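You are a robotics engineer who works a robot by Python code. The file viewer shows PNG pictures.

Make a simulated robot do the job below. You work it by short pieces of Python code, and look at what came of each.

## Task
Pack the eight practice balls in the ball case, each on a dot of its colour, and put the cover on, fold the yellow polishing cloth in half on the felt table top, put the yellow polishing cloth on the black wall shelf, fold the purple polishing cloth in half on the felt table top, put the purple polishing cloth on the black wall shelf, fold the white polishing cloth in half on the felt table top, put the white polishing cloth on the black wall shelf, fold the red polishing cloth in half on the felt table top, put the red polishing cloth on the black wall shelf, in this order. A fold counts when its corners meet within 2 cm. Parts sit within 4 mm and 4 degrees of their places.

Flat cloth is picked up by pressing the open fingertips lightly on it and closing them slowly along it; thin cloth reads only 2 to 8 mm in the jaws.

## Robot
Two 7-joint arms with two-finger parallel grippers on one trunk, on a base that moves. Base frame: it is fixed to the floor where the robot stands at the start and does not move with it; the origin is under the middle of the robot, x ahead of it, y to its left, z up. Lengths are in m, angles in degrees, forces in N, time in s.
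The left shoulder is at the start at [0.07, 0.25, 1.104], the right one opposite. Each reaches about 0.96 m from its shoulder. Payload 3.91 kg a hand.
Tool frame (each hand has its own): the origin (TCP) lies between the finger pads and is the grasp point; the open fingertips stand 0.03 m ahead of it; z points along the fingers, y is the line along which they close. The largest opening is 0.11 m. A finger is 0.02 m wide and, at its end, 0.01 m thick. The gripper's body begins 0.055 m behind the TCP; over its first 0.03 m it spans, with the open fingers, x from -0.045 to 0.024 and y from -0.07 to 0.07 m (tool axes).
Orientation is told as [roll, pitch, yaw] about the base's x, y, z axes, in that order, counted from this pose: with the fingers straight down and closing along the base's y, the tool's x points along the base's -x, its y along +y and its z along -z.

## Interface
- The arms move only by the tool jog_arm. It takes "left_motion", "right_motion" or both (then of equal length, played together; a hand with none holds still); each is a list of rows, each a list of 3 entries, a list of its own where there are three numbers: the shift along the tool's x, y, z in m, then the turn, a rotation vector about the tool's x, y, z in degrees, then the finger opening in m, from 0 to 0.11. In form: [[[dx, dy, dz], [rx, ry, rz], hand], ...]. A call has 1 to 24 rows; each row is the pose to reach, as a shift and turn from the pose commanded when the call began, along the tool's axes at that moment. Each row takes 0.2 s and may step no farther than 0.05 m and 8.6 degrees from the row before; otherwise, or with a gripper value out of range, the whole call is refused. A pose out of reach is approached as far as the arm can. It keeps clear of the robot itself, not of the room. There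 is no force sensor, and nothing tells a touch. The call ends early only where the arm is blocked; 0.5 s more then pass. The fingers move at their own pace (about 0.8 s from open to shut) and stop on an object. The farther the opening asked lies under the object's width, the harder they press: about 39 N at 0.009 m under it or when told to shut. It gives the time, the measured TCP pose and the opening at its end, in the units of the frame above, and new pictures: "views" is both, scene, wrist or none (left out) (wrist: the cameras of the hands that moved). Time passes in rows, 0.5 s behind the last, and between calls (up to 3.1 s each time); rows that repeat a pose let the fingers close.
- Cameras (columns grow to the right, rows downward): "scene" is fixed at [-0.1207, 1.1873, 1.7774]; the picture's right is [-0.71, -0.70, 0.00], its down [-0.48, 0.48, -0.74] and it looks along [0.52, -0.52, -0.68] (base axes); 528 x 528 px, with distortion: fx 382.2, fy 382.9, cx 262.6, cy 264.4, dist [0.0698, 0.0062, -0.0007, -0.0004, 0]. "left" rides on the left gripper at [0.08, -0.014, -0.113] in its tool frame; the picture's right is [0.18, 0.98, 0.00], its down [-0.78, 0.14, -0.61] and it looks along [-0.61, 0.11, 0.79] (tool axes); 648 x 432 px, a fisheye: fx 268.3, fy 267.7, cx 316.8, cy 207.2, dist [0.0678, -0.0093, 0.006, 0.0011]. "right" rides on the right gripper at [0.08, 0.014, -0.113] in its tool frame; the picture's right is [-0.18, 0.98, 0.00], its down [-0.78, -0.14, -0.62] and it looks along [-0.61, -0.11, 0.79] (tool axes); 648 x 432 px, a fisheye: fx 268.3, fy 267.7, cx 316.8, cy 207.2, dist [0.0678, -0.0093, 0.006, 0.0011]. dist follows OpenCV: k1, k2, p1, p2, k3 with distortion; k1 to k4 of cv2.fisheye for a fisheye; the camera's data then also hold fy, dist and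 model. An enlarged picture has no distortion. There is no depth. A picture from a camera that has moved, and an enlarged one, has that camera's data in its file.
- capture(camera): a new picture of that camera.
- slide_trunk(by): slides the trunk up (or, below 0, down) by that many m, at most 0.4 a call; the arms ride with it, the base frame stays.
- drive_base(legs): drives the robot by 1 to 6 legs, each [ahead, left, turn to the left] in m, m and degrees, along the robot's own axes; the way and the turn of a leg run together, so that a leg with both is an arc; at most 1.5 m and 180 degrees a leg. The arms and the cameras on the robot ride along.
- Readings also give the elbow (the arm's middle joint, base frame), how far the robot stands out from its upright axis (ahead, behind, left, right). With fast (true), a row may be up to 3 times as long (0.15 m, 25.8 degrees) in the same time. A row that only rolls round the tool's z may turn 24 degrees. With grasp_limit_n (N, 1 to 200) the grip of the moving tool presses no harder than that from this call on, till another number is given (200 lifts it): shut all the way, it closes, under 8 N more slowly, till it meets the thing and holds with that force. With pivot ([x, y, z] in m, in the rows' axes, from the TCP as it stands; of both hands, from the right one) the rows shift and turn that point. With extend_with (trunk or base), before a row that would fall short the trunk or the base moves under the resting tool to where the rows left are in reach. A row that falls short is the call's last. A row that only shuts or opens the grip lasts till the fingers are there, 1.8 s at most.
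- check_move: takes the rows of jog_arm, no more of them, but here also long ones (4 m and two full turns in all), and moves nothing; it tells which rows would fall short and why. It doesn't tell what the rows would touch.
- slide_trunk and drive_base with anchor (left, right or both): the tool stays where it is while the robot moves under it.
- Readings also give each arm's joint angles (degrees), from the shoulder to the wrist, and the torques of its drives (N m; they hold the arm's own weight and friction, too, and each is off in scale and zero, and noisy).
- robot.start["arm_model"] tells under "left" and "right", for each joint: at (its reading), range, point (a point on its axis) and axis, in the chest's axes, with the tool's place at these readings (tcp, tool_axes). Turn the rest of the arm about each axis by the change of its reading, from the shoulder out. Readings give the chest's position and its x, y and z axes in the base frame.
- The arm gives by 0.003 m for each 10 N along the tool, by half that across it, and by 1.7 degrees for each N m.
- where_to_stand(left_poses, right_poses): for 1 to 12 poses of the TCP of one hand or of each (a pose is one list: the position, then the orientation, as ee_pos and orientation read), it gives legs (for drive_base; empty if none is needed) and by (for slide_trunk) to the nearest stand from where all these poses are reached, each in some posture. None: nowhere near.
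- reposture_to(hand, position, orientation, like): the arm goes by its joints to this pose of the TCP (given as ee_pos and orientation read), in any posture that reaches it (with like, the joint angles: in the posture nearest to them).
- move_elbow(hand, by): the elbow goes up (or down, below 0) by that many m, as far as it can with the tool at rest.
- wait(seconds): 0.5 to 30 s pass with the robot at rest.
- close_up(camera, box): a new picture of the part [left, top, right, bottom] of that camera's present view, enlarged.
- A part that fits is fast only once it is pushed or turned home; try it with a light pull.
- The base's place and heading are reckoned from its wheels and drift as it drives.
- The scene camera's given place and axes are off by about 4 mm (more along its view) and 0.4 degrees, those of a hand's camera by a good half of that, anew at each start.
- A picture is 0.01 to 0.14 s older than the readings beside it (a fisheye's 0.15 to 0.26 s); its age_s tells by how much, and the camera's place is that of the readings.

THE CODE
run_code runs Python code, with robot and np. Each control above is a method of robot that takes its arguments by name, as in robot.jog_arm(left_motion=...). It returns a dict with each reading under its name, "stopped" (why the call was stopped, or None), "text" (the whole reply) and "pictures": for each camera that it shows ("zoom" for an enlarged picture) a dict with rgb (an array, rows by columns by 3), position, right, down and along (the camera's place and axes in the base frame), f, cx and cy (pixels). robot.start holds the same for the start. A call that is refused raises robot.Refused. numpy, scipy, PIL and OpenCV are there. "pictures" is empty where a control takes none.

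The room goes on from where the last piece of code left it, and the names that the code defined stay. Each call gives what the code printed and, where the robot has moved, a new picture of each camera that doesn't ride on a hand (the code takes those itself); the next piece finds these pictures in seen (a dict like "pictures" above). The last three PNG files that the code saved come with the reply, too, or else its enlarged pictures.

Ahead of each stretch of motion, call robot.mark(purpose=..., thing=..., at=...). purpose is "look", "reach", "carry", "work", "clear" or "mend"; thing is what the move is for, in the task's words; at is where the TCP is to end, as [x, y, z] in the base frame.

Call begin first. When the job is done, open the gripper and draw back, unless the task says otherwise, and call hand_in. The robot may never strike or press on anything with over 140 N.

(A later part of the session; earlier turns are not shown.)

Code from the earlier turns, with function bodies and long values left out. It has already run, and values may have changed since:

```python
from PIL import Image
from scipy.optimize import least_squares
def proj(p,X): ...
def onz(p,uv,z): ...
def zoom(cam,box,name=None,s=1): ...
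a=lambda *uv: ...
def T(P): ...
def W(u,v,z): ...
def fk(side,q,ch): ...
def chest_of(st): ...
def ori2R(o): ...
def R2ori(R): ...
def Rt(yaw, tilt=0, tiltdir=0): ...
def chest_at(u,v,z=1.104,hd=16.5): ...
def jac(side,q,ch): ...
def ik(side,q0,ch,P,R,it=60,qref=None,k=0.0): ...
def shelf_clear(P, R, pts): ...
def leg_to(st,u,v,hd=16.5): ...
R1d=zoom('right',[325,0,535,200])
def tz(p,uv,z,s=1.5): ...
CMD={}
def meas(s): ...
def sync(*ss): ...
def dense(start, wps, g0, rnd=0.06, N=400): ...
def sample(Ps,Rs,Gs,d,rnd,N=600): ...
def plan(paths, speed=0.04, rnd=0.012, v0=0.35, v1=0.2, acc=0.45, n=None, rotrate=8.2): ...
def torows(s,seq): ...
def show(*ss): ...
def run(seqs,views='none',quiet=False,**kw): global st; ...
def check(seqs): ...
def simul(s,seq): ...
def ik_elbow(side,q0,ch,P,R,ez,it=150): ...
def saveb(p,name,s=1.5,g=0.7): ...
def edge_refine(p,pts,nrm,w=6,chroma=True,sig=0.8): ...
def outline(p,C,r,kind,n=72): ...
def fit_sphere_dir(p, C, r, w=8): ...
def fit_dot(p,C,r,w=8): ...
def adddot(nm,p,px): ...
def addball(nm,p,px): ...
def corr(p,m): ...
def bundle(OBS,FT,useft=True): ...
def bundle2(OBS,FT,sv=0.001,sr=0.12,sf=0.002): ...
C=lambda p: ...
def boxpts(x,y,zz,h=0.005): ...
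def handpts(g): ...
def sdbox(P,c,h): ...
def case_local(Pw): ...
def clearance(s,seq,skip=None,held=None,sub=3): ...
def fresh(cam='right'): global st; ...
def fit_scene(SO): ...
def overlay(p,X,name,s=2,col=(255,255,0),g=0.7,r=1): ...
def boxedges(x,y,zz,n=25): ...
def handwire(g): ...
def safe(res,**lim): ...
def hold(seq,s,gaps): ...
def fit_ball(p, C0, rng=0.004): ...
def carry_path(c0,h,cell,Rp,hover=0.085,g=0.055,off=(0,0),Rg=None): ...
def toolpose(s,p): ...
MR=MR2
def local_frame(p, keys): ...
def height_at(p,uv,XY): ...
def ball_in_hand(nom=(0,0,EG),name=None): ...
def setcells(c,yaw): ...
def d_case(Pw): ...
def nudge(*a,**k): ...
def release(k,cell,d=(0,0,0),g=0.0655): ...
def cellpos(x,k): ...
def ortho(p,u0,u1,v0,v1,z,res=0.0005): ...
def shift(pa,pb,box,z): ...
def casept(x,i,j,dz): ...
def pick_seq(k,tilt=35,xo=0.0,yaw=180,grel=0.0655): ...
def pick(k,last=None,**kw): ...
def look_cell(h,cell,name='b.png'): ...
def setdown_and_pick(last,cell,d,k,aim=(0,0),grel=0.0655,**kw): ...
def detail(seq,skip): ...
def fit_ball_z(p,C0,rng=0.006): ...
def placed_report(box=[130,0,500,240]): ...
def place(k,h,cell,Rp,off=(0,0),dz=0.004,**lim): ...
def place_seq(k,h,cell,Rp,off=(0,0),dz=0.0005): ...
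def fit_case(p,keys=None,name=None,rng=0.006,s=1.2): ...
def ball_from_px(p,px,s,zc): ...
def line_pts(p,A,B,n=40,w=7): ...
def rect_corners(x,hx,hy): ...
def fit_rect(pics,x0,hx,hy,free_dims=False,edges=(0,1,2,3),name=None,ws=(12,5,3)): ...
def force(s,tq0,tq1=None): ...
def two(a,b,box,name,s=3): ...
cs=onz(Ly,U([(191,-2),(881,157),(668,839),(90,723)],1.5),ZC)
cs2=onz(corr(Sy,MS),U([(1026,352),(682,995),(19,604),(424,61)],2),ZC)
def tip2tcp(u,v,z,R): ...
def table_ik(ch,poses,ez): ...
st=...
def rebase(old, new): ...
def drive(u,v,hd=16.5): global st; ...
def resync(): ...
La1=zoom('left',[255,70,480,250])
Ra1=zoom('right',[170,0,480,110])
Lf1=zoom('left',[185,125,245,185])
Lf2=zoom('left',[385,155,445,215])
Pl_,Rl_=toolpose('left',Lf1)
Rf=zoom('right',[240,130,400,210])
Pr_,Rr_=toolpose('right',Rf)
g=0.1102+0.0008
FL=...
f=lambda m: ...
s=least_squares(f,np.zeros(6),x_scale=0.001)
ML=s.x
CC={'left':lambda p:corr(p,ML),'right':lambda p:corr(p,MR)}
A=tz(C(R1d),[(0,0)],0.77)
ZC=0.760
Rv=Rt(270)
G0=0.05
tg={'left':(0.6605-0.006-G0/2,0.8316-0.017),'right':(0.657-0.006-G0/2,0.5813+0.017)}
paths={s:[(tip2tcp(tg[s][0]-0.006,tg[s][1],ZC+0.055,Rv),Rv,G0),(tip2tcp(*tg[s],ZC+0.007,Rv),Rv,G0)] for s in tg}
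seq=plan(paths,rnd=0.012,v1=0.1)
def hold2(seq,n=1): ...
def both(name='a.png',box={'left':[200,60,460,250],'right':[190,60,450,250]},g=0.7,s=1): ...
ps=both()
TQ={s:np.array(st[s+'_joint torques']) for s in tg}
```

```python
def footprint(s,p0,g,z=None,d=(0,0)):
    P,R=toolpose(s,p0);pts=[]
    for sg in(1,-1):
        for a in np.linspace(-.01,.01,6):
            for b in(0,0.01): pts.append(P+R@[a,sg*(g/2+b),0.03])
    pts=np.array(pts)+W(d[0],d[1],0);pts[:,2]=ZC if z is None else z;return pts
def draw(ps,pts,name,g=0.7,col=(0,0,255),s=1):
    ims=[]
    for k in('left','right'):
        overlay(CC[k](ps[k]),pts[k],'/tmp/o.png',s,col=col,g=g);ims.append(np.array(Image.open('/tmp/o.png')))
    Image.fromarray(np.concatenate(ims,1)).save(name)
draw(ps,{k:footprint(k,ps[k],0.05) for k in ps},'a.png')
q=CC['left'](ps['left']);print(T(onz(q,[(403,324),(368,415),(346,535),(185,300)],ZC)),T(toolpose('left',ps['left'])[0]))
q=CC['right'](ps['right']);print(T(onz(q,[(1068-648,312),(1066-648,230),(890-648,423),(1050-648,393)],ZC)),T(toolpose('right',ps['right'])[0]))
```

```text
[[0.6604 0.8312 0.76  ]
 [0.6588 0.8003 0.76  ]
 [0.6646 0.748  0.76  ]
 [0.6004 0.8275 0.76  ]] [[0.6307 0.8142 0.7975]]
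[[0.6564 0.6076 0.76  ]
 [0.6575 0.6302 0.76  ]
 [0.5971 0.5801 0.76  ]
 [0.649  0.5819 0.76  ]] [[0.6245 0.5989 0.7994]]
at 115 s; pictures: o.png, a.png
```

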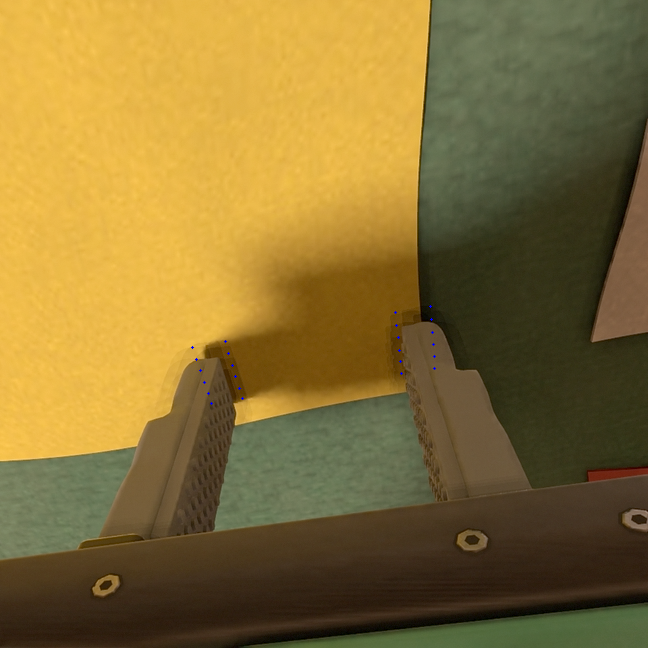

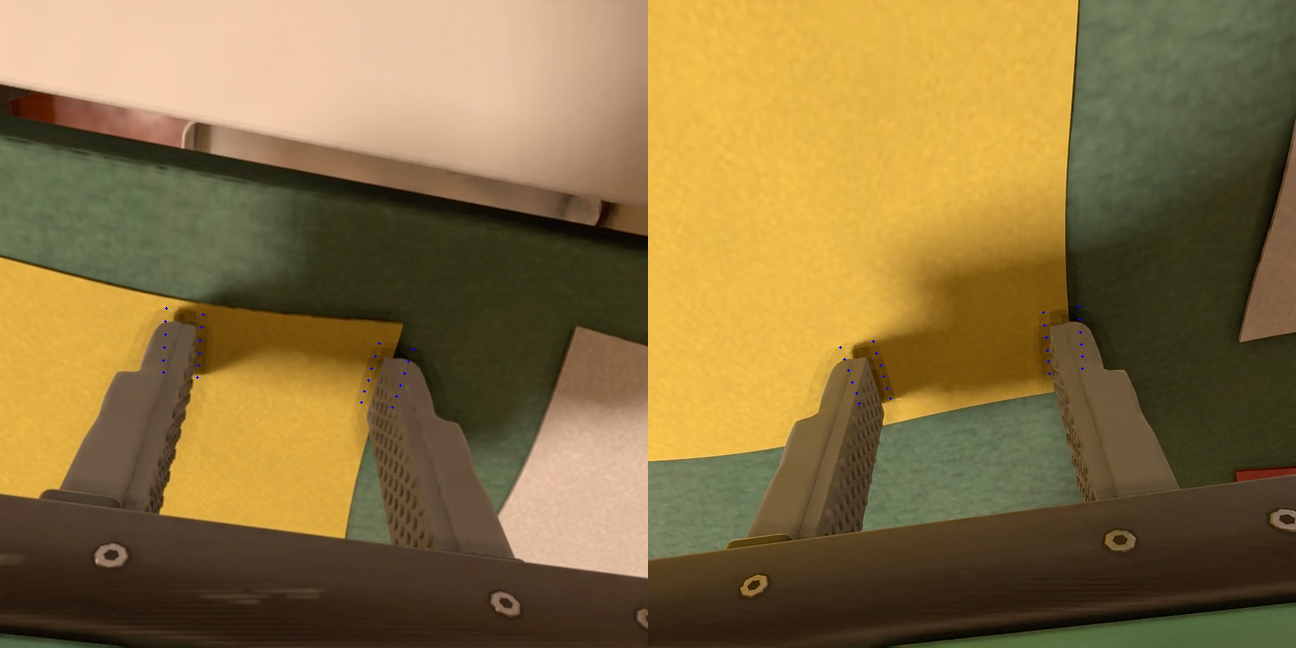

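```python
def rel(moves,**kw):
    # moves: {side:[((du,dv,dz),gap[,R]),...]} from the commanded pose
    return run({s:[(CMD[s][0]+W(*m[0]),m[2] if len(m)>2 else CMD[s][1],m[1]) for m in ms] for s,ms in moves.items()},**kw)
rel({'left':[((-0.003,0,-0.004),G0),((-0.003,0,-0.008),G0),((-0.003,0,-0.0095),G0),((-0.003,0,-0.0095),G0)],'right':[((0,0,-0.004),G0),((0,0,-0.008),G0),((0,0,-0.0095),G0),((0,0,-0.0095),G0)]})
for s in TQ: force(s,TQ[s])
ps=both()
for s in ps: print(T(toolpose(s,ps[s])[0]))
```

```text
left t 115.9 uvz [0.6278 0.8143 0.7914] err mm [ 1.3 -0.3  3.9] deg 0.14 gap 0.0503 q [65.5, 20.7, -93.8, 72.4, 70.9, -71.6, -35.3] elbow [0.408 1.091 1.106] chest z 1.265
right t 115.9 uvz [0.6257 0.5977 0.7905] err mm [-0.3 -0.6  3. ] deg 0.28 gap 0.0495 q [64.0, 24.3, -91.6, 75.4, -110.5, 72.3, -34.4] elbow [0.406 0.32  1.1  ] chest z 1.265
left dtq [-4.43 -0.48 -2.67 -0.91  0.05  0.06 -0.02] F(uvz) [-1.   1.4  8.9]
right dtq [-4.14 -0.75 -2.61 -1.17 -0.09 -0.27  0.01] F(uvz) [-2.1 -2.   9.6]
[[0.6282 0.8135 0.7914]]
[[0.6249 0.5984 0.7921]]
at 116 s; pictures: scene, a.png
```

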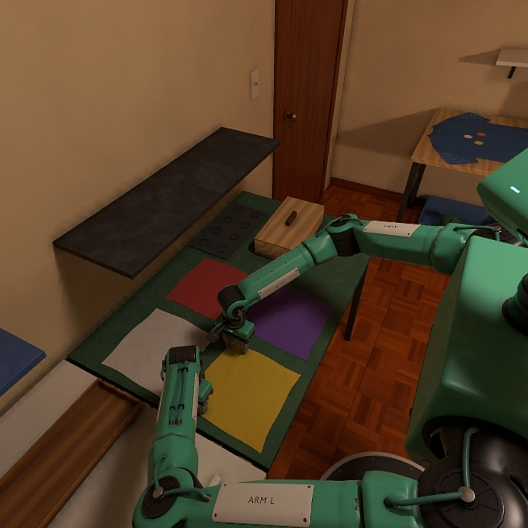

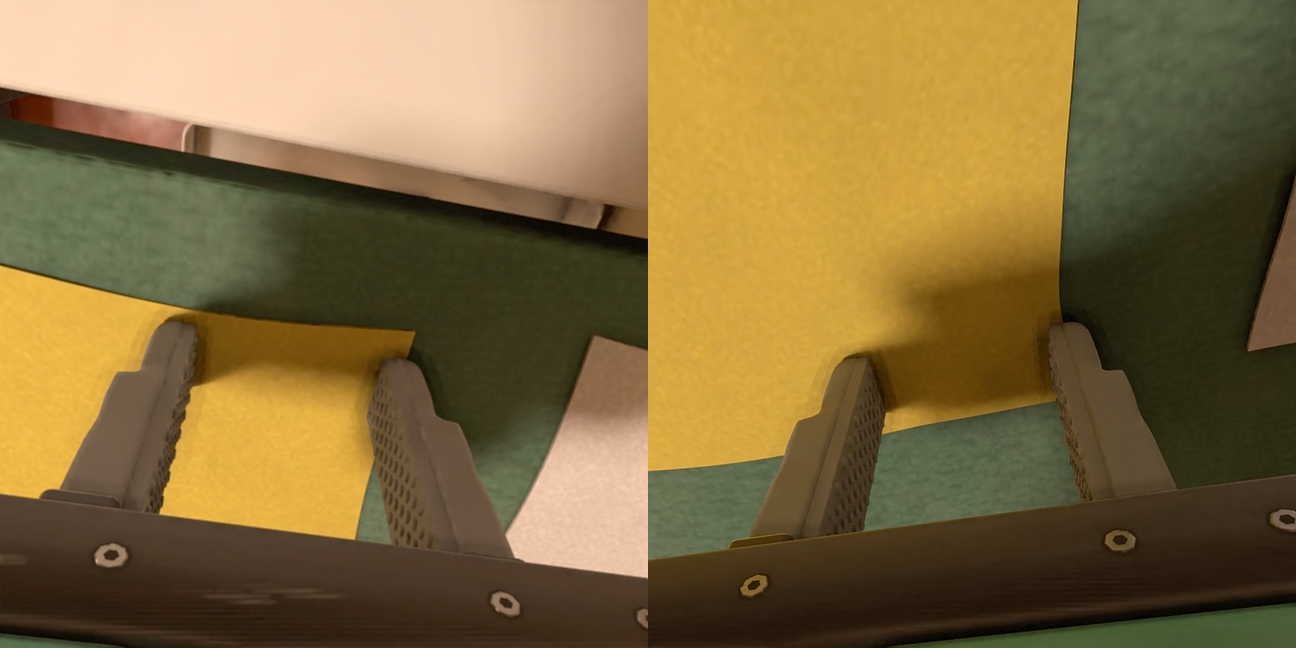

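```python
robot.mark(purpose='work',thing='yellow polishing cloth',at=(CMD['right'][0]+W(-0.025,0,0)).tolist())
gs=[0.046,0.042,0.038,0.034,0.030,0.026]
rel({s:[((-(G0-g)/2,0,0.0012),g) for g in gs] for s in('left','right')})
for s in TQ: force(s,TQ[s])
ps=both()
```

```text
left t 117.5 uvz [0.6173 0.8147 0.792 ] err mm [2.8 0.1 3.3] deg 0.32 gap 0.0259 q [65.2, 22.0, -94.0, 75.7, 69.8, -71.7, -33.1] elbow [0.407 1.098 1.104] chest z 1.2648
right t 117.5 uvz [0.6156 0.5989 0.7925] err mm [1.6 0.6 3.8] deg 0.33 gap 0.0256 q [63.8, 25.5, -92.0, 78.4, -111.7, 72.4, -32.2] elbow [0.406 0.314 1.1  ] chest z 1.2648
left dtq [-5.47 -0.66 -2.83  0.59  0.63 -0.53  0.02] F(uvz) [4.2 0.7 6.2]
right dtq [-4.27 -1.23 -2.    0.49  0.48  0.4   0.05] F(uvz) [ 2.8 -1.5  5.2]
at 118 s; pictures: scene, a.png
```

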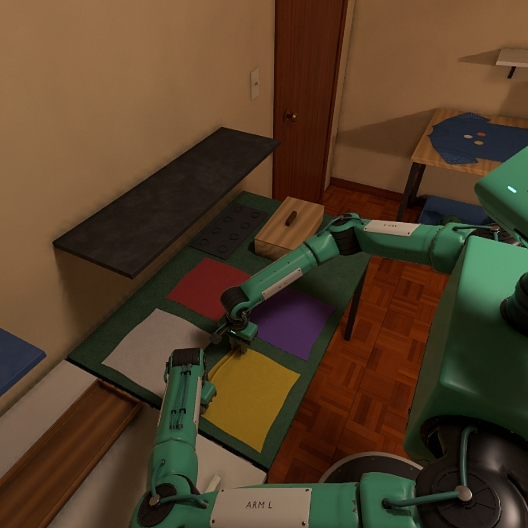

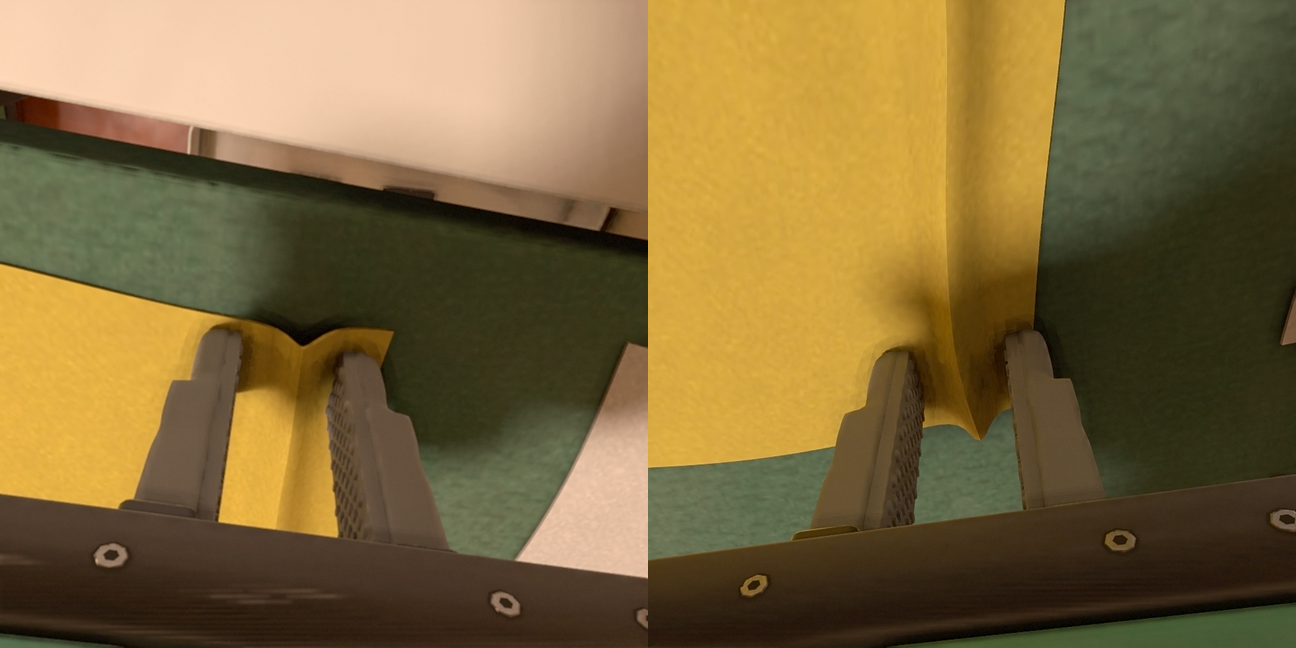

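```python
gs=[0.022,0.018,0.014,0.010,0.006,0.0,0.0]
rel({s:[((-(0.026-max(g,0.003))/2,0,0.0005),g) for g in gs] for s in('left','right')})
for s in TQ: force(s,TQ[s])
ps=both(box={'left':[250,100,400,230],'right':[240,100,390,230]})
```

```text
left t 119.3 uvz [0.6039 0.8137 0.792 ] err mm [ 0.9 -0.9  2.8] deg 0.28 gap 0.0025 q [64.9, 22.9, -94.1, 78.2, 69.1, -71.9, -31.4] elbow [0.401 1.102 1.105] chest z 1.2648
right t 119.3 uvz [0.6034 0.5989 0.7914] err mm [0.9 0.6 2.2] deg 0.32 gap 0.0023 q [63.6, 26.1, -92.3, 80.4, -112.4, 72.7, -30.8] elbow [0.403 0.306 1.101] chest z 1.2648
left dtq [-4.54 -1.03 -1.58  0.15  0.51 -0.35 -0.07] F(uvz) [2.  1.7 6. ]
right dtq [-5.99 -0.57 -2.64  0.53  0.85  0.52 -0.06] F(uvz) [ 4.6 -0.6  6.5]
at 119 s; pictures: scene, a.png
```

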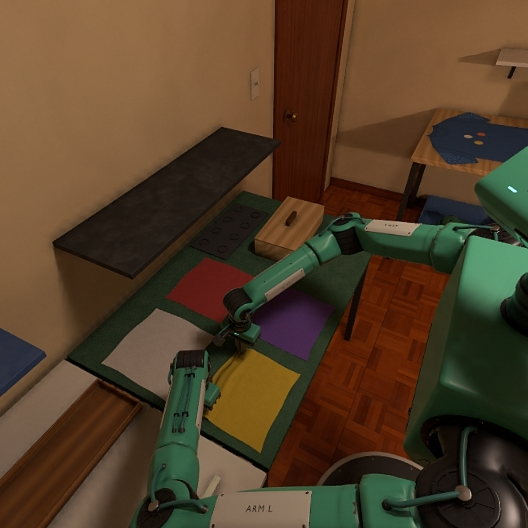

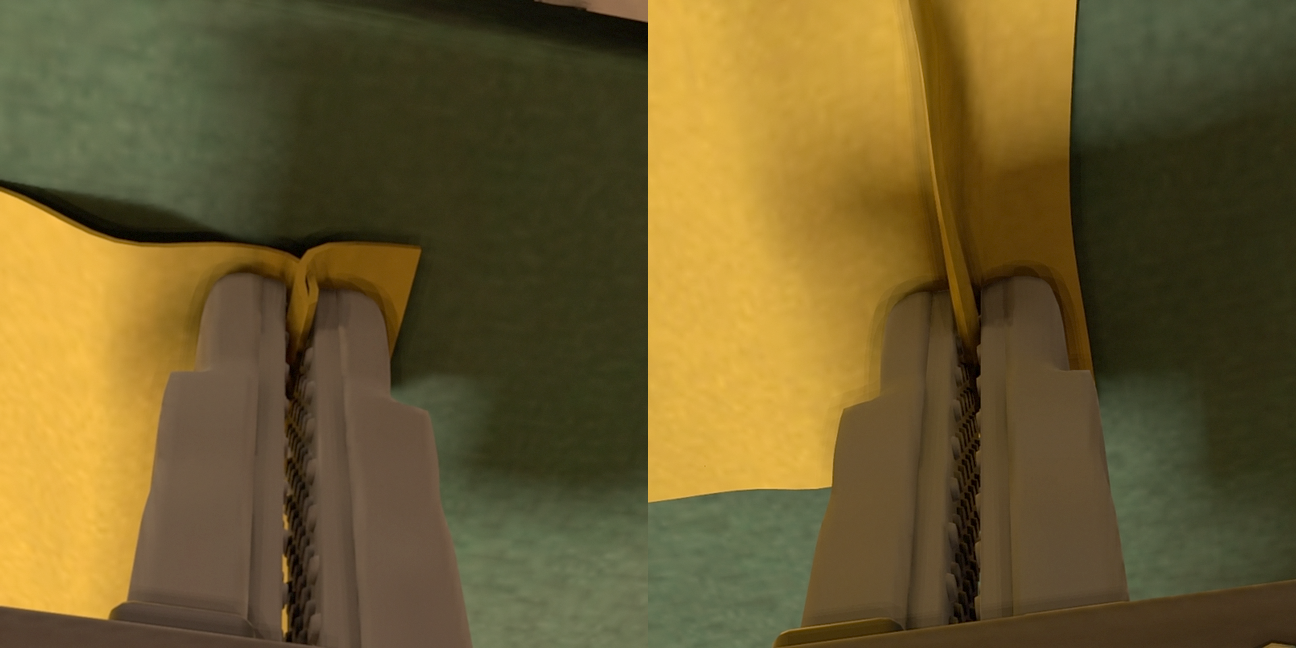

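```python
def tipof(s):
    P,R=CMD[s];return T(P+R[:,2]*0.03)[0]
def tips_path(pts,v,gap=0.0,**kw):
    # pts: [(u,dv,z,tilt)] for both fingertips; v: {side:(du,v)}
    return plan({s:[(tip2tcp(u+v[s][0],v[s][1]+dv,z,Rt(270,tl)),Rt(270,tl),gap) for u,dv,z,tl in pts] for s in v},**kw)
V0={s:(tipof(s)[0]-0.6027,tipof(s)[1]) for s in('left','right')};print(V0)
seq=tips_path([(0.594,0,ZC+0.025,2),(0.565,0.001,ZC+0.05,9),(0.53,0.003,ZC+0.056,17)],V0,speed=0.02,rnd=0.008,v0=0.3,v1=0.5);check(seq)
robot.mark(purpose='work',thing='yellow polishing cloth',at=tip2tcp(0.457,0.604,ZC+0.012,Rt(270,35)).tolist())
run(seq)
ps=both(box={'left':[120,20,480,250],'right':[150,20,510,250]})
Sq=zoom('scene',[170,325,305,460]);saveb(Sq,'b.png',1.6)
```

```text
{'left': (np.float64(0.00029999999999996696), np.float64(0.8146)), 'right': (np.float64(-0.00019999999999997797), np.float64(0.5983000000000002))}
7 rows: every row is in reach
left t 121.1 uvz [0.5217 0.8174 0.8428] err mm [ 0.2 -0.2 -1.9] deg 0.22 gap 0.0024 q [65.9, 32.8, -98.3, 107.8, 46.2, -74.2, -6.9] elbow [0.375 1.165 1.119] chest z 1.2646
right t 121.1 uvz [0.5204 0.6022 0.8445] err mm [-0.7  0.9 -0.2] deg 0.24 gap 0.0024 q [63.5, 35.2, -95.6, 109.6, -135.6, 75.6, -6.8] elbow [0.376 0.252 1.112] chest z 1.2646
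at 122 s; pictures: scene, a.png, b.png
```

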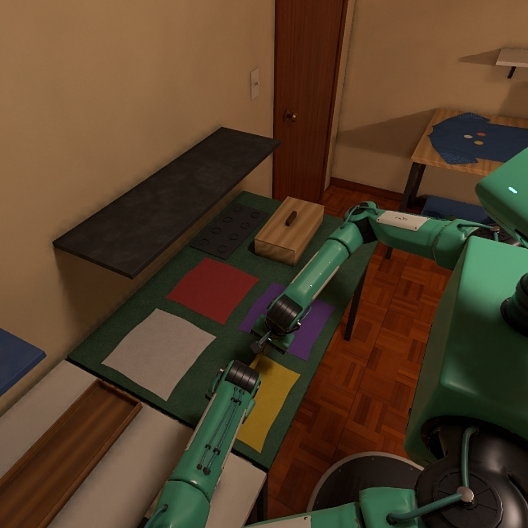

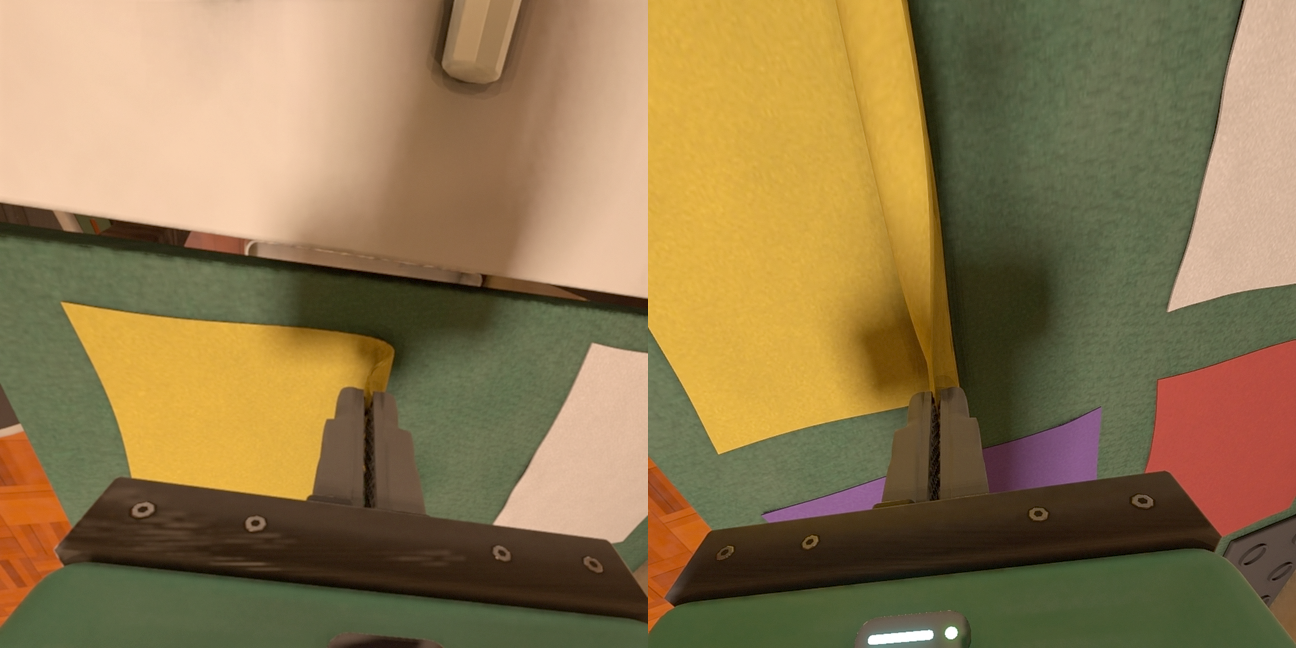

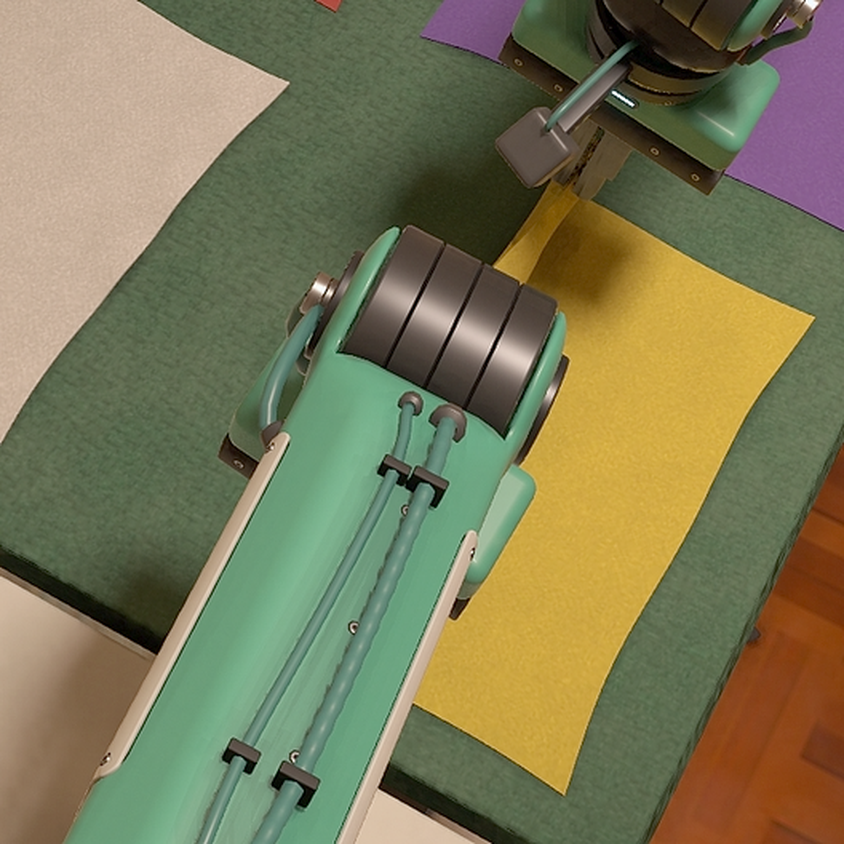

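```python
print(T(onz(CC['left'](ps['left']),[(61,302)],ZC)),T(onz(CC['right'](ps['right']),[(718-648,454)],ZC)))
pz=both(box={'left':[285,105,365,185],'right':[250,0,400,185]},s=1.2)
Rw=zoom('right',[100,0,540,120]);saveb(Rw,'b.png',1.4)
```

```text
[[0.4098 0.8353 0.76  ]] [[0.4102 0.5867 0.76  ]]
at 122 s; pictures: a.png, b.png
```

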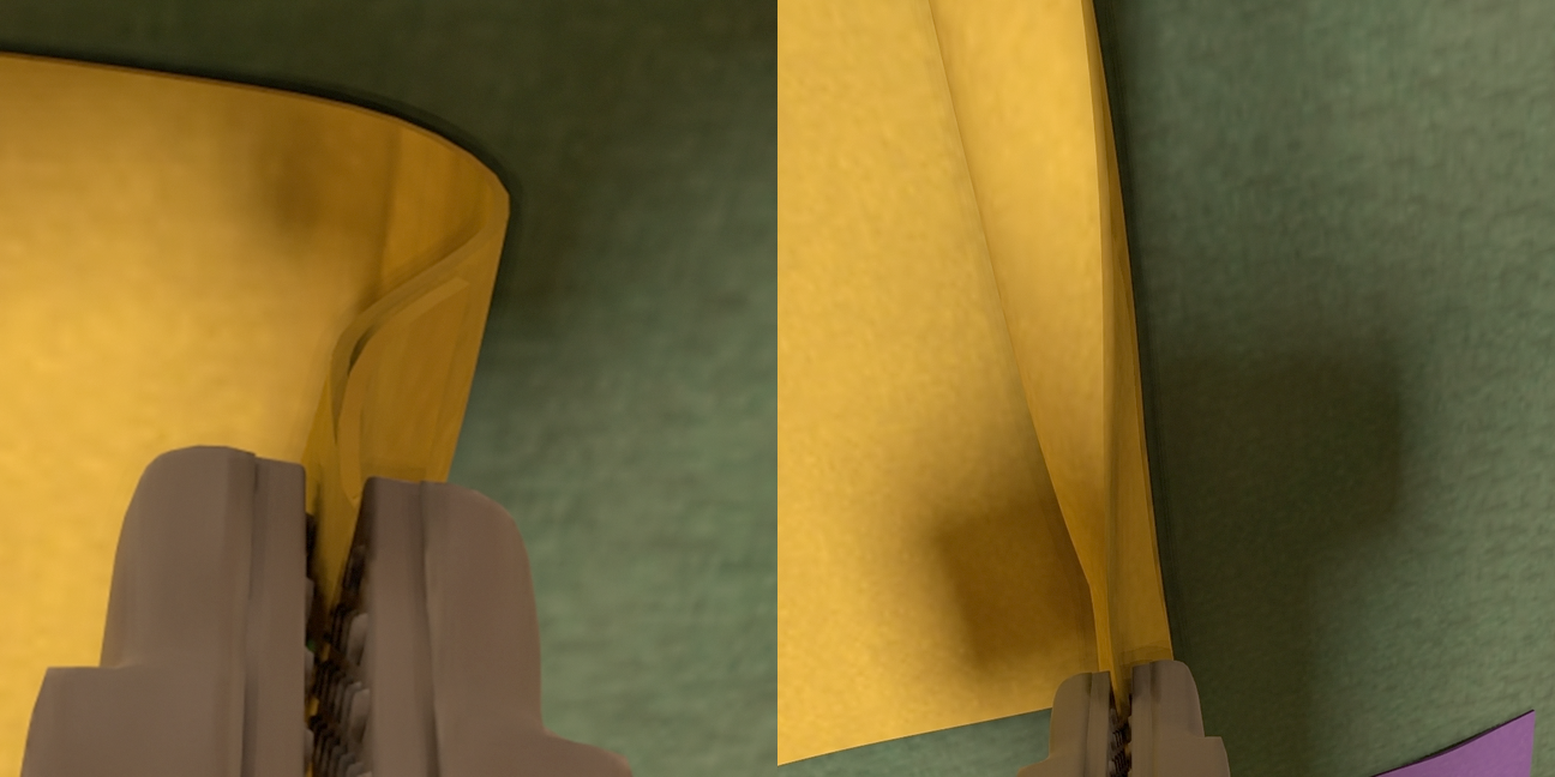

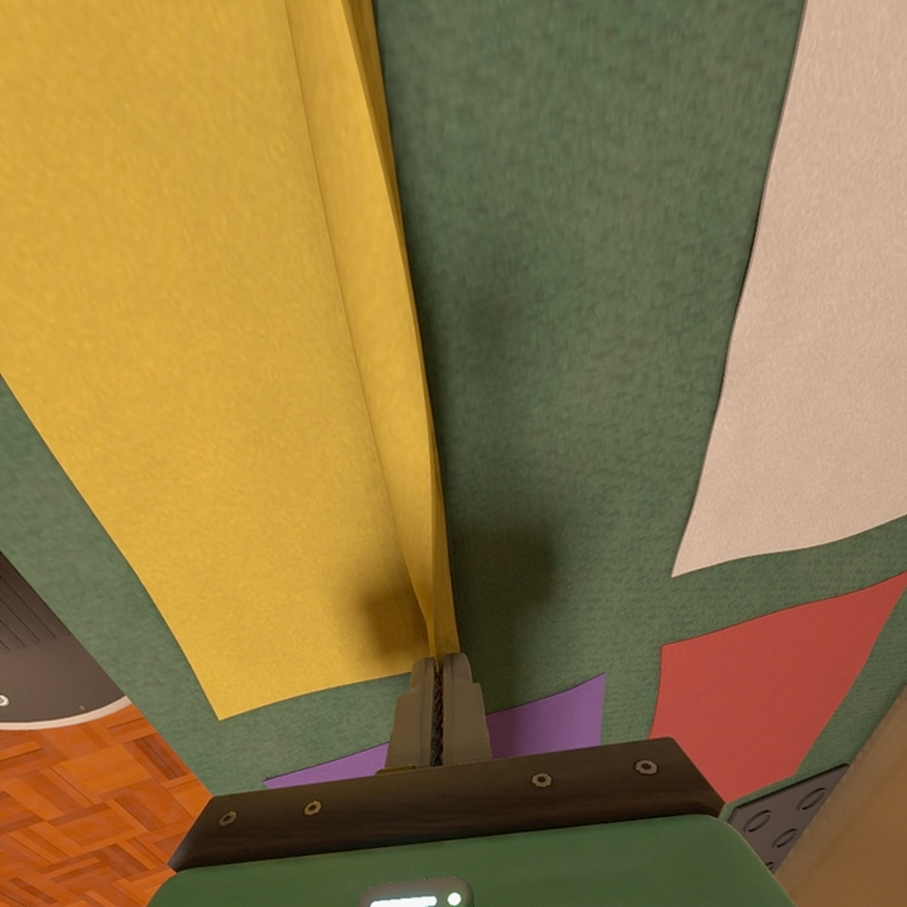

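```python
seq=tips_path([(0.49,0.0045,ZC+0.038,27),(0.459,0.005,ZC+0.013,34)],V0,speed=0.02,rnd=0.008,v0=0.5,v1=0.2);check(seq)
run(hold2(seq))
ps=both(box={'left':[180,40,460,250],'right':[170,40,450,250]})
pz=both('b.png',box={'left':[270,90,400,220],'right':[250,80,380,210]},s=1)
```

```text
7 rows: every row is in reach
left t 123.5 uvz [0.4446 0.8186 0.7992] err mm [ 2.1 -1.   1.3] deg 0.47 gap 0.0026 q [56.1, 34.3, -106.8, 117.7, 12.1, -78.6, 11.2] elbow [0.338 1.173 1.069] chest z 1.2643
right t 123.5 uvz [0.4416 0.6026 0.7999] err mm [-0.4 -0.7  2. ] deg 0.24 gap 0.0025 q [69.9, 29.5, -124.0, 118.9, -164.4, 76.7, 27.3] elbow [0.404 0.284 1.133] chest z 1.2643
at 124 s; pictures: scene, a.png, b.png
```

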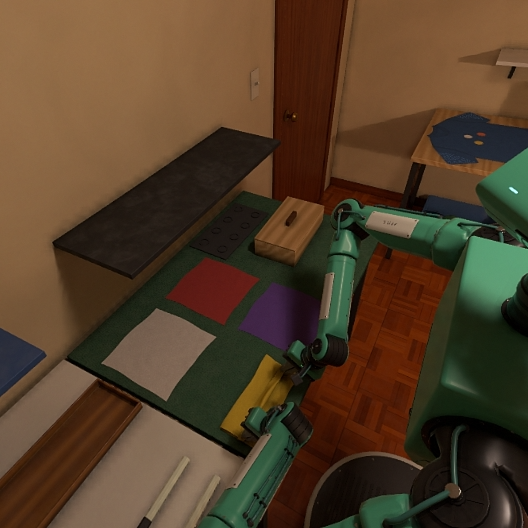

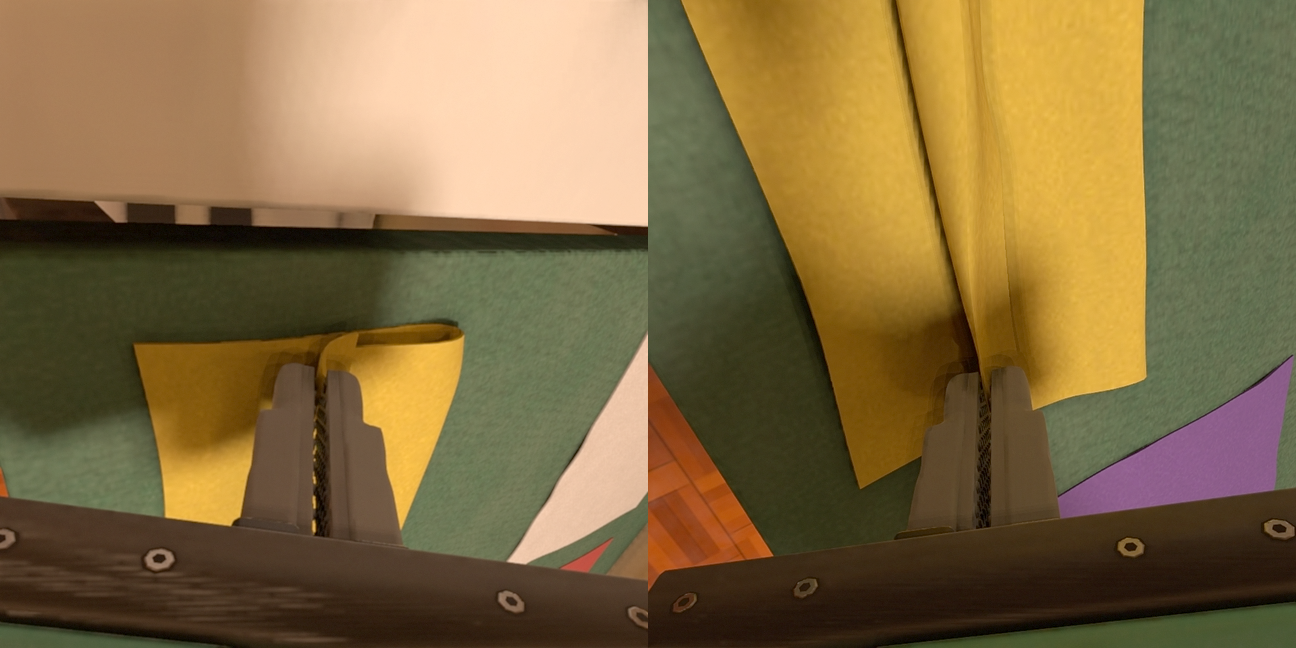

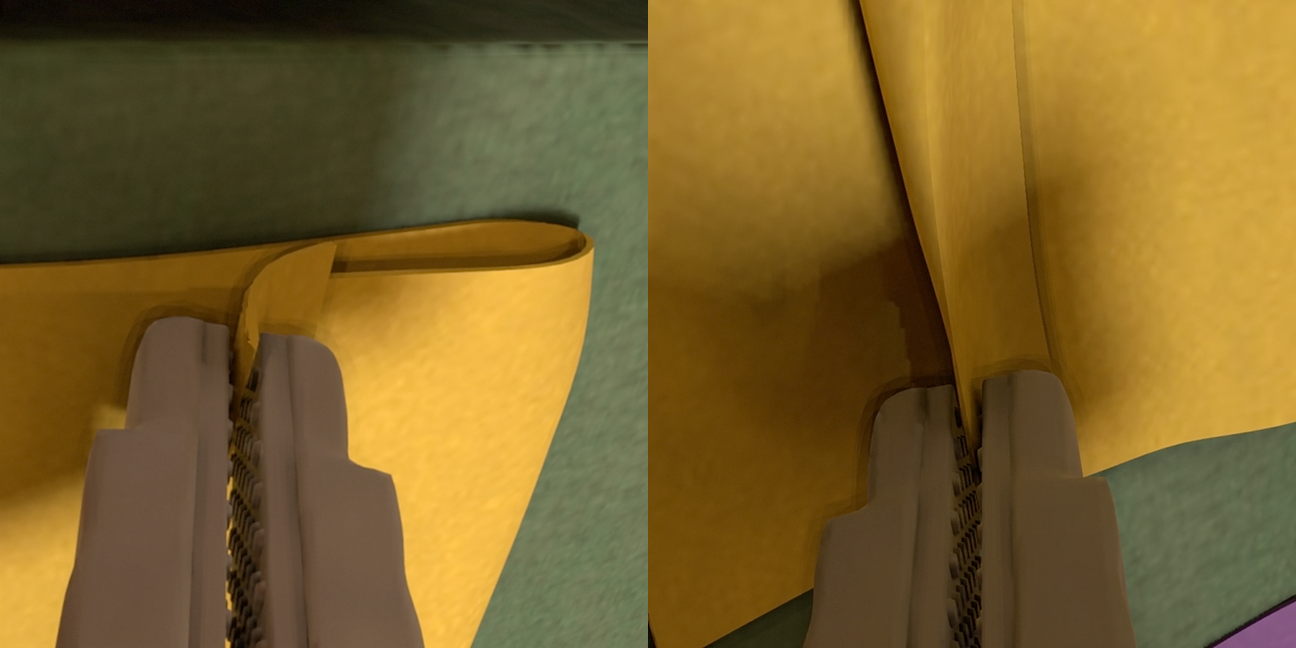

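```python
qL_,qR_=CC['left'](ps['left']),CC['right'](ps['right'])
print('near corners',T(onz(qL_,[(134,344)],ZC)),T(onz(qR_,[(860-648,489)],ZC)))
print('crease',T(onz(qL_,[(464,336),(403,525)],ZC+0.004)),T(onz(qR_,[(1146-648,378),(1145-648,10)],ZC+0.004)))
for s in ps:
    P,R=toolpose(s,ps[s]);print(s,'tip',T(P+R[:,2]*0.03))
print('hem mid',T(onz(qR_,[(897-648,3),(975-648,3)],ZC+0.012)))
Sq=zoom('scene',[205,340,315,450]);saveb(Sq,'b.png',1.6)
```

```text
near corners [[0.4102 0.8373 0.76  ]] [[0.4114 0.5855 0.76  ]]
crease [[0.5374 0.8296 0.764 ]
 [0.5465 0.7216 0.764 ]] [[0.5416 0.5709 0.764 ]
 [0.5405 0.6913 0.764 ]]
left tip [[0.4615 0.8207 0.7736]]
right tip [[0.4582 0.6037 0.7755]]
hem mid [[0.4572 0.6995 0.772 ]
 [0.4768 0.6976 0.772 ]]
at 124 s; pictures: b.png
```

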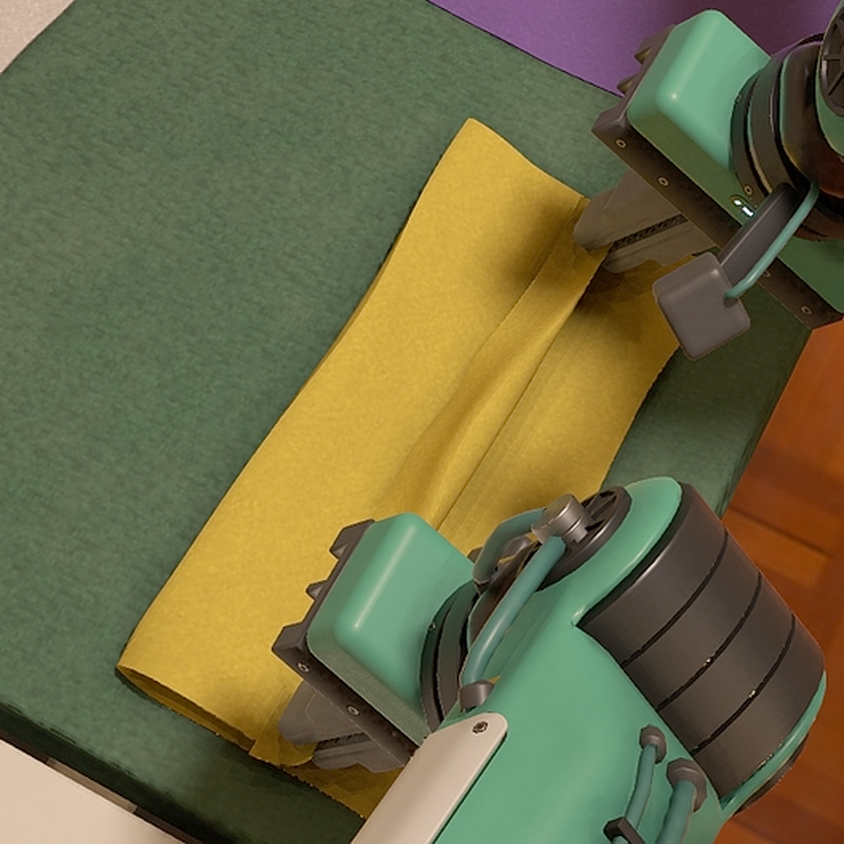

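```python
def rows_open(s,du,gaps,dz=0):
    P,R=CMD[s];P1=P+W(du,0,dz)
    return [((P+P1)/2,R,0.0),(P1,R,0.0)]+[(P1+R[:,1]*(g-0.0025)/2,R,g) for g in gaps]
seq={'left':rows_open('left',-0.004,[0.01,0.02,0.03,0.03],-0.001),'right':rows_open('right',-0.009,[0.01,0.02,0.03,0.03],-0.002)};check(seq)
robot.mark(purpose='clear',thing='yellow polishing cloth',at=(seq['right'][-1][0]+W(-0.02,0,0.04)).tolist())
run(seq)
ps=both(box={'left':[220,70,420,240],'right':[210,60,410,240]})
Sq=zoom('scene',[205,340,315,450]);saveb(Sq,'b.png',1.6)
```

```text
6 rows: every row is in reach
left t 125.0 uvz [0.4509 0.8192 0.8058] err mm [ 1.  -0.4  1.2] deg 0.32 gap 0.0304 q [56.9, 34.4, -106.2, 117.9, 13.2, -78.9, 10.4] elbow [0.343 1.176 1.073] chest z 1.2637
right t 125.0 uvz [0.4443 0.6049 0.8029] err mm [-0.1  1.6 -0.7] deg 0.35 gap 0.03 q [73.0, 27.8, -126.7, 119.1, -162.9, 76.0, 30.0] elbow [0.417 0.291 1.145] chest z 1.2637
at 125 s; pictures: scene, a.png, b.png
```

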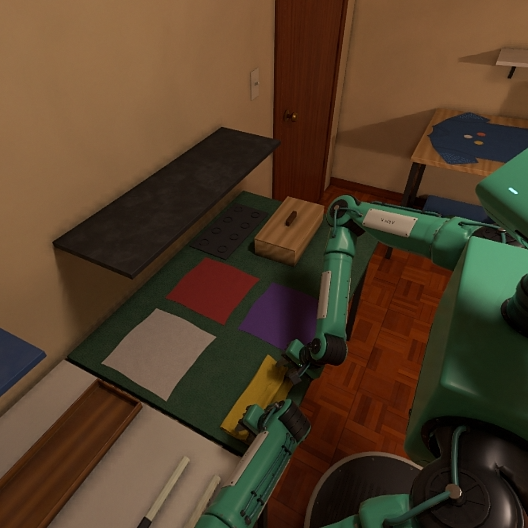

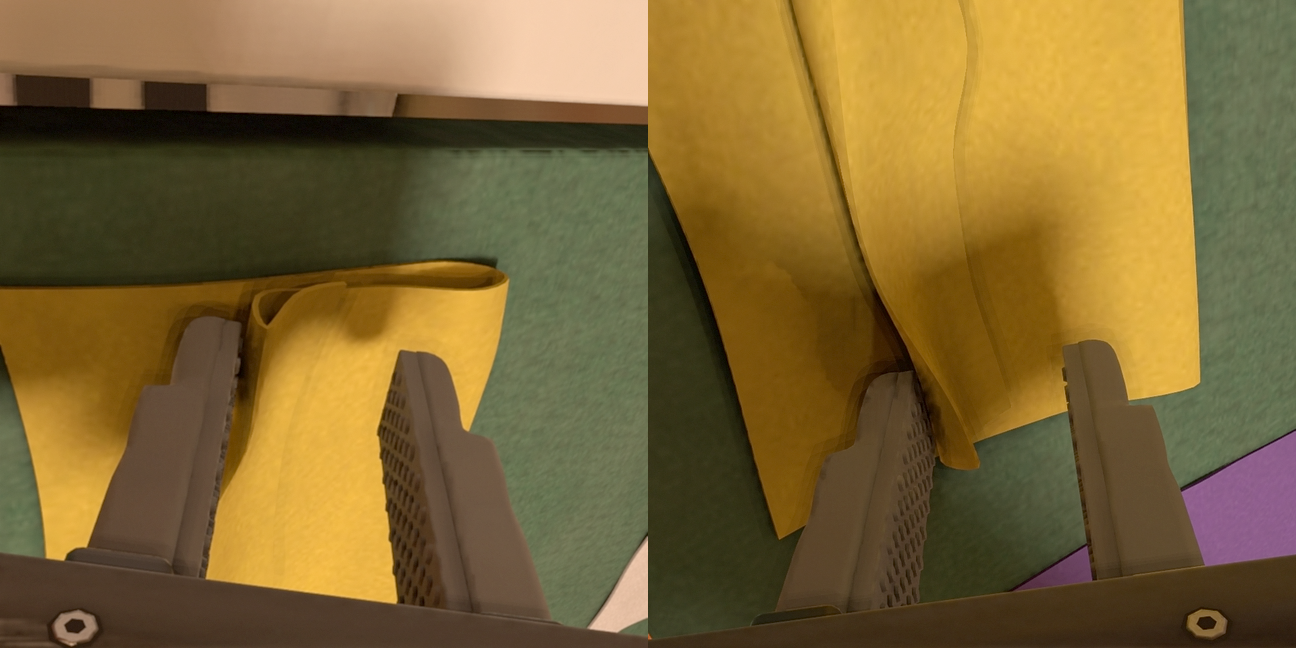

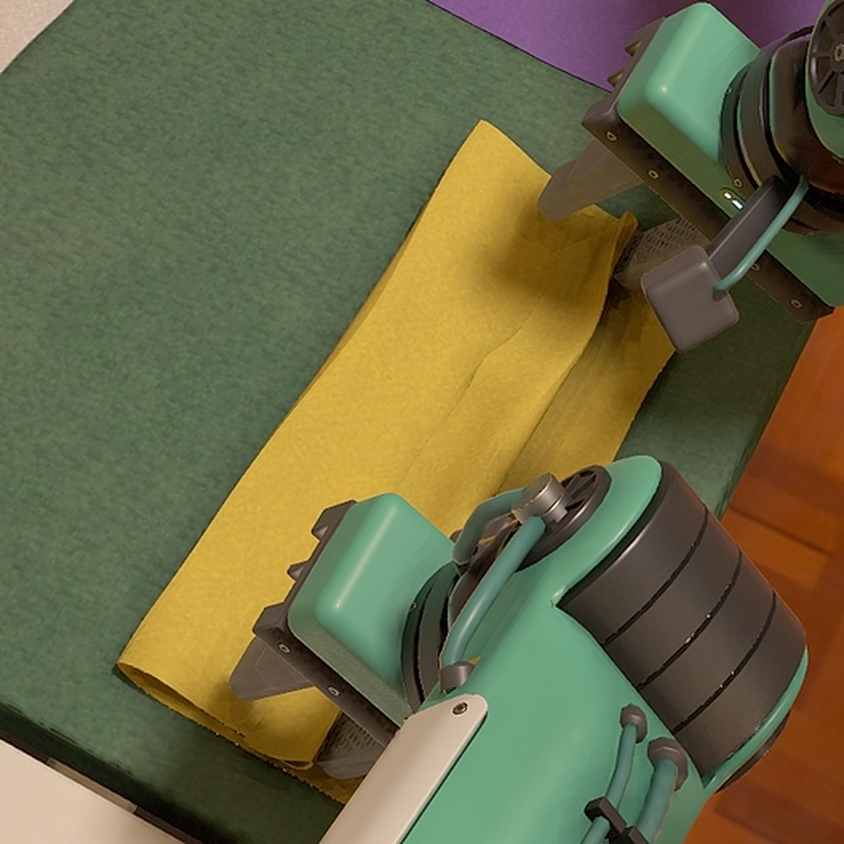

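```python
qL_,qR_=CC['left'](ps['left']),CC['right'](ps['right'])
print('hem edge L',T(onz(qL_,[(346,284),(322,335),(300,390)],ZC+0.004)),'R',T(onz(qR_,[(1010-648,408),(990-648,340),(958-648,150)],ZC+0.004)))
V1={'left':(0,0.8195),'right':(-0.004,0.601)}
seq=plan({s:[(CMD[s][0]+W(-0.004,0,0.02),Rt(270,27),0.024),(tip2tcp(0.474+V1[s][0],V1[s][1],ZC+0.03,Rt(270,4)),Rt(270,4),0.012),(tip2tcp(0.479+V1[s][0],V1[s][1],ZC+0.021,Rt(270,0)),Rt(270,0),0.011)] for s in V1},rnd=0.01,v0=0.3,v1=0.4);check(seq)
robot.mark(purpose='mend',thing='yellow polishing cloth',at=tip2tcp(0.475,0.601,ZC+0.003,Rv).tolist())
run(hold2(seq))
ps=both(box={'left':[200,50,420,240],'right':[190,40,410,240]});TQ={s:np.array(st[s+'_joint torques']) for s in TQ}
```

```text
hem edge L [[0.4852 0.8326 0.764 ]
 [0.4814 0.8206 0.764 ]
 [0.4782 0.8066 0.764 ]] R [[0.472  0.5921 0.764 ]
 [0.4704 0.6106 0.764 ]
 [0.4717 0.6503 0.764 ]]
6 rows: every row is in reach
left t 127.0 uvz [0.4791 0.82   0.8096] err mm [ 0.1  0.5 -1.4] deg 0.37 gap 0.0111 q [63.9, 32.0, -98.5, 103.6, 62.2, -74.4, -14.0] elbow [0.371 1.159 1.106] chest z 1.2643
right t 127.0 uvz [0.4749 0.5992 0.8099] err mm [-0.1 -1.8 -1.1] deg 0.36 gap 0.0122 q [81.5, 28.7, -121.6, 105.7, -109.7, 58.2, -4.4] elbow [0.428 0.286 1.201] chest z 1.2643
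at 127 s; pictures: scene, a.png
```

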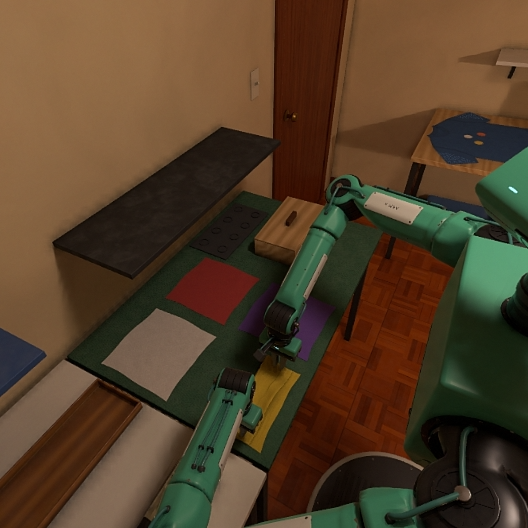

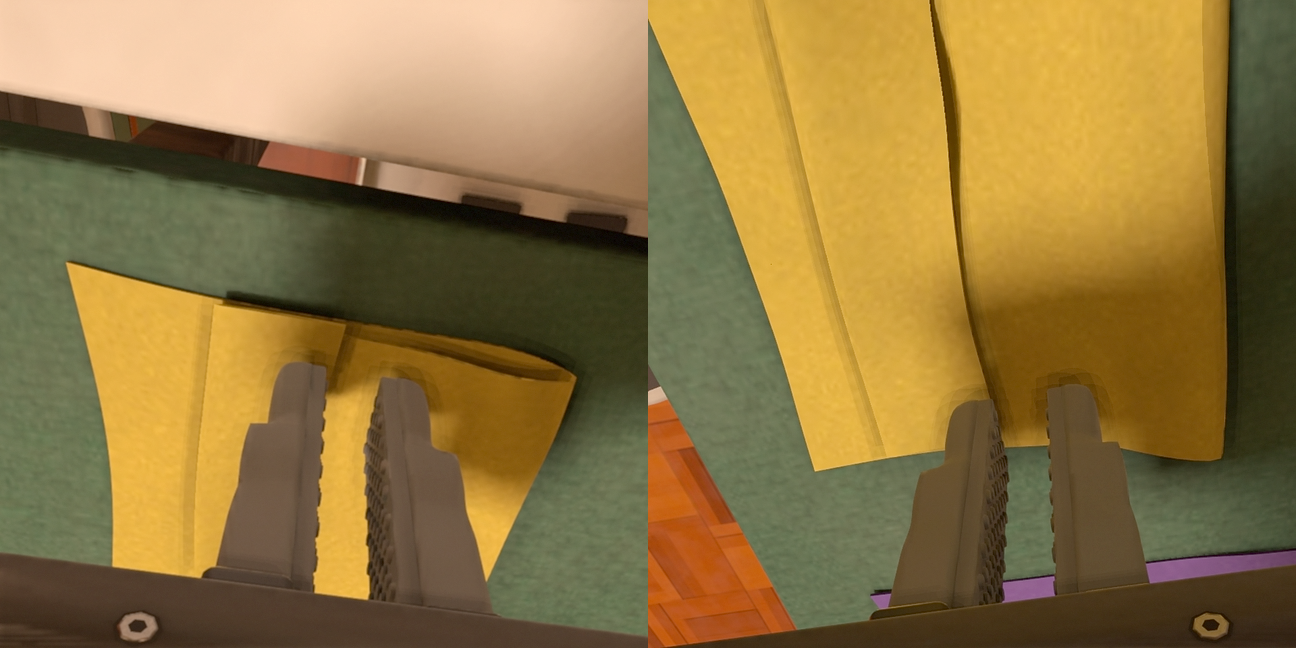

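```python
qL_,qR_=CC['left'](ps['left']),CC['right'](ps['right'])
print('L corner,fold,edge,crease',T(onz(qL_,[(66,262),(214,304),(346,324),(577,378)],ZC+0.002)),sep='\n')
print('R corner,fold,edge,edge,edge,crease',T(onz(qR_,np.array([(815,471),(886,456),(988,400),(960,260),(932,5),(1222,459)])-[648,0],ZC+0.002)),sep='\n')
pz=zoom('left',[255,110,335,190]);saveb(pz,'a.png',1.5)
pz=zoom('left',[330,120,410,200]);saveb(pz,'b.png',1.5)
```

```text
L corner,fold,edge,crease
[[0.4103 0.8363 0.762 ]
 [0.4443 0.8322 0.762 ]
 [0.4761 0.8327 0.762 ]
 [0.5369 0.8287 0.762 ]]
R corner,fold,edge,edge,edge,crease
[[0.4122 0.587  0.762 ]
 [0.4338 0.5882 0.762 ]
 [0.466  0.6001 0.762 ]
 [0.4671 0.6365 0.762 ]
 [0.4729 0.6832 0.762 ]
 [0.5276 0.5704 0.762 ]]
at 127 s; pictures: a.png, b.png
```

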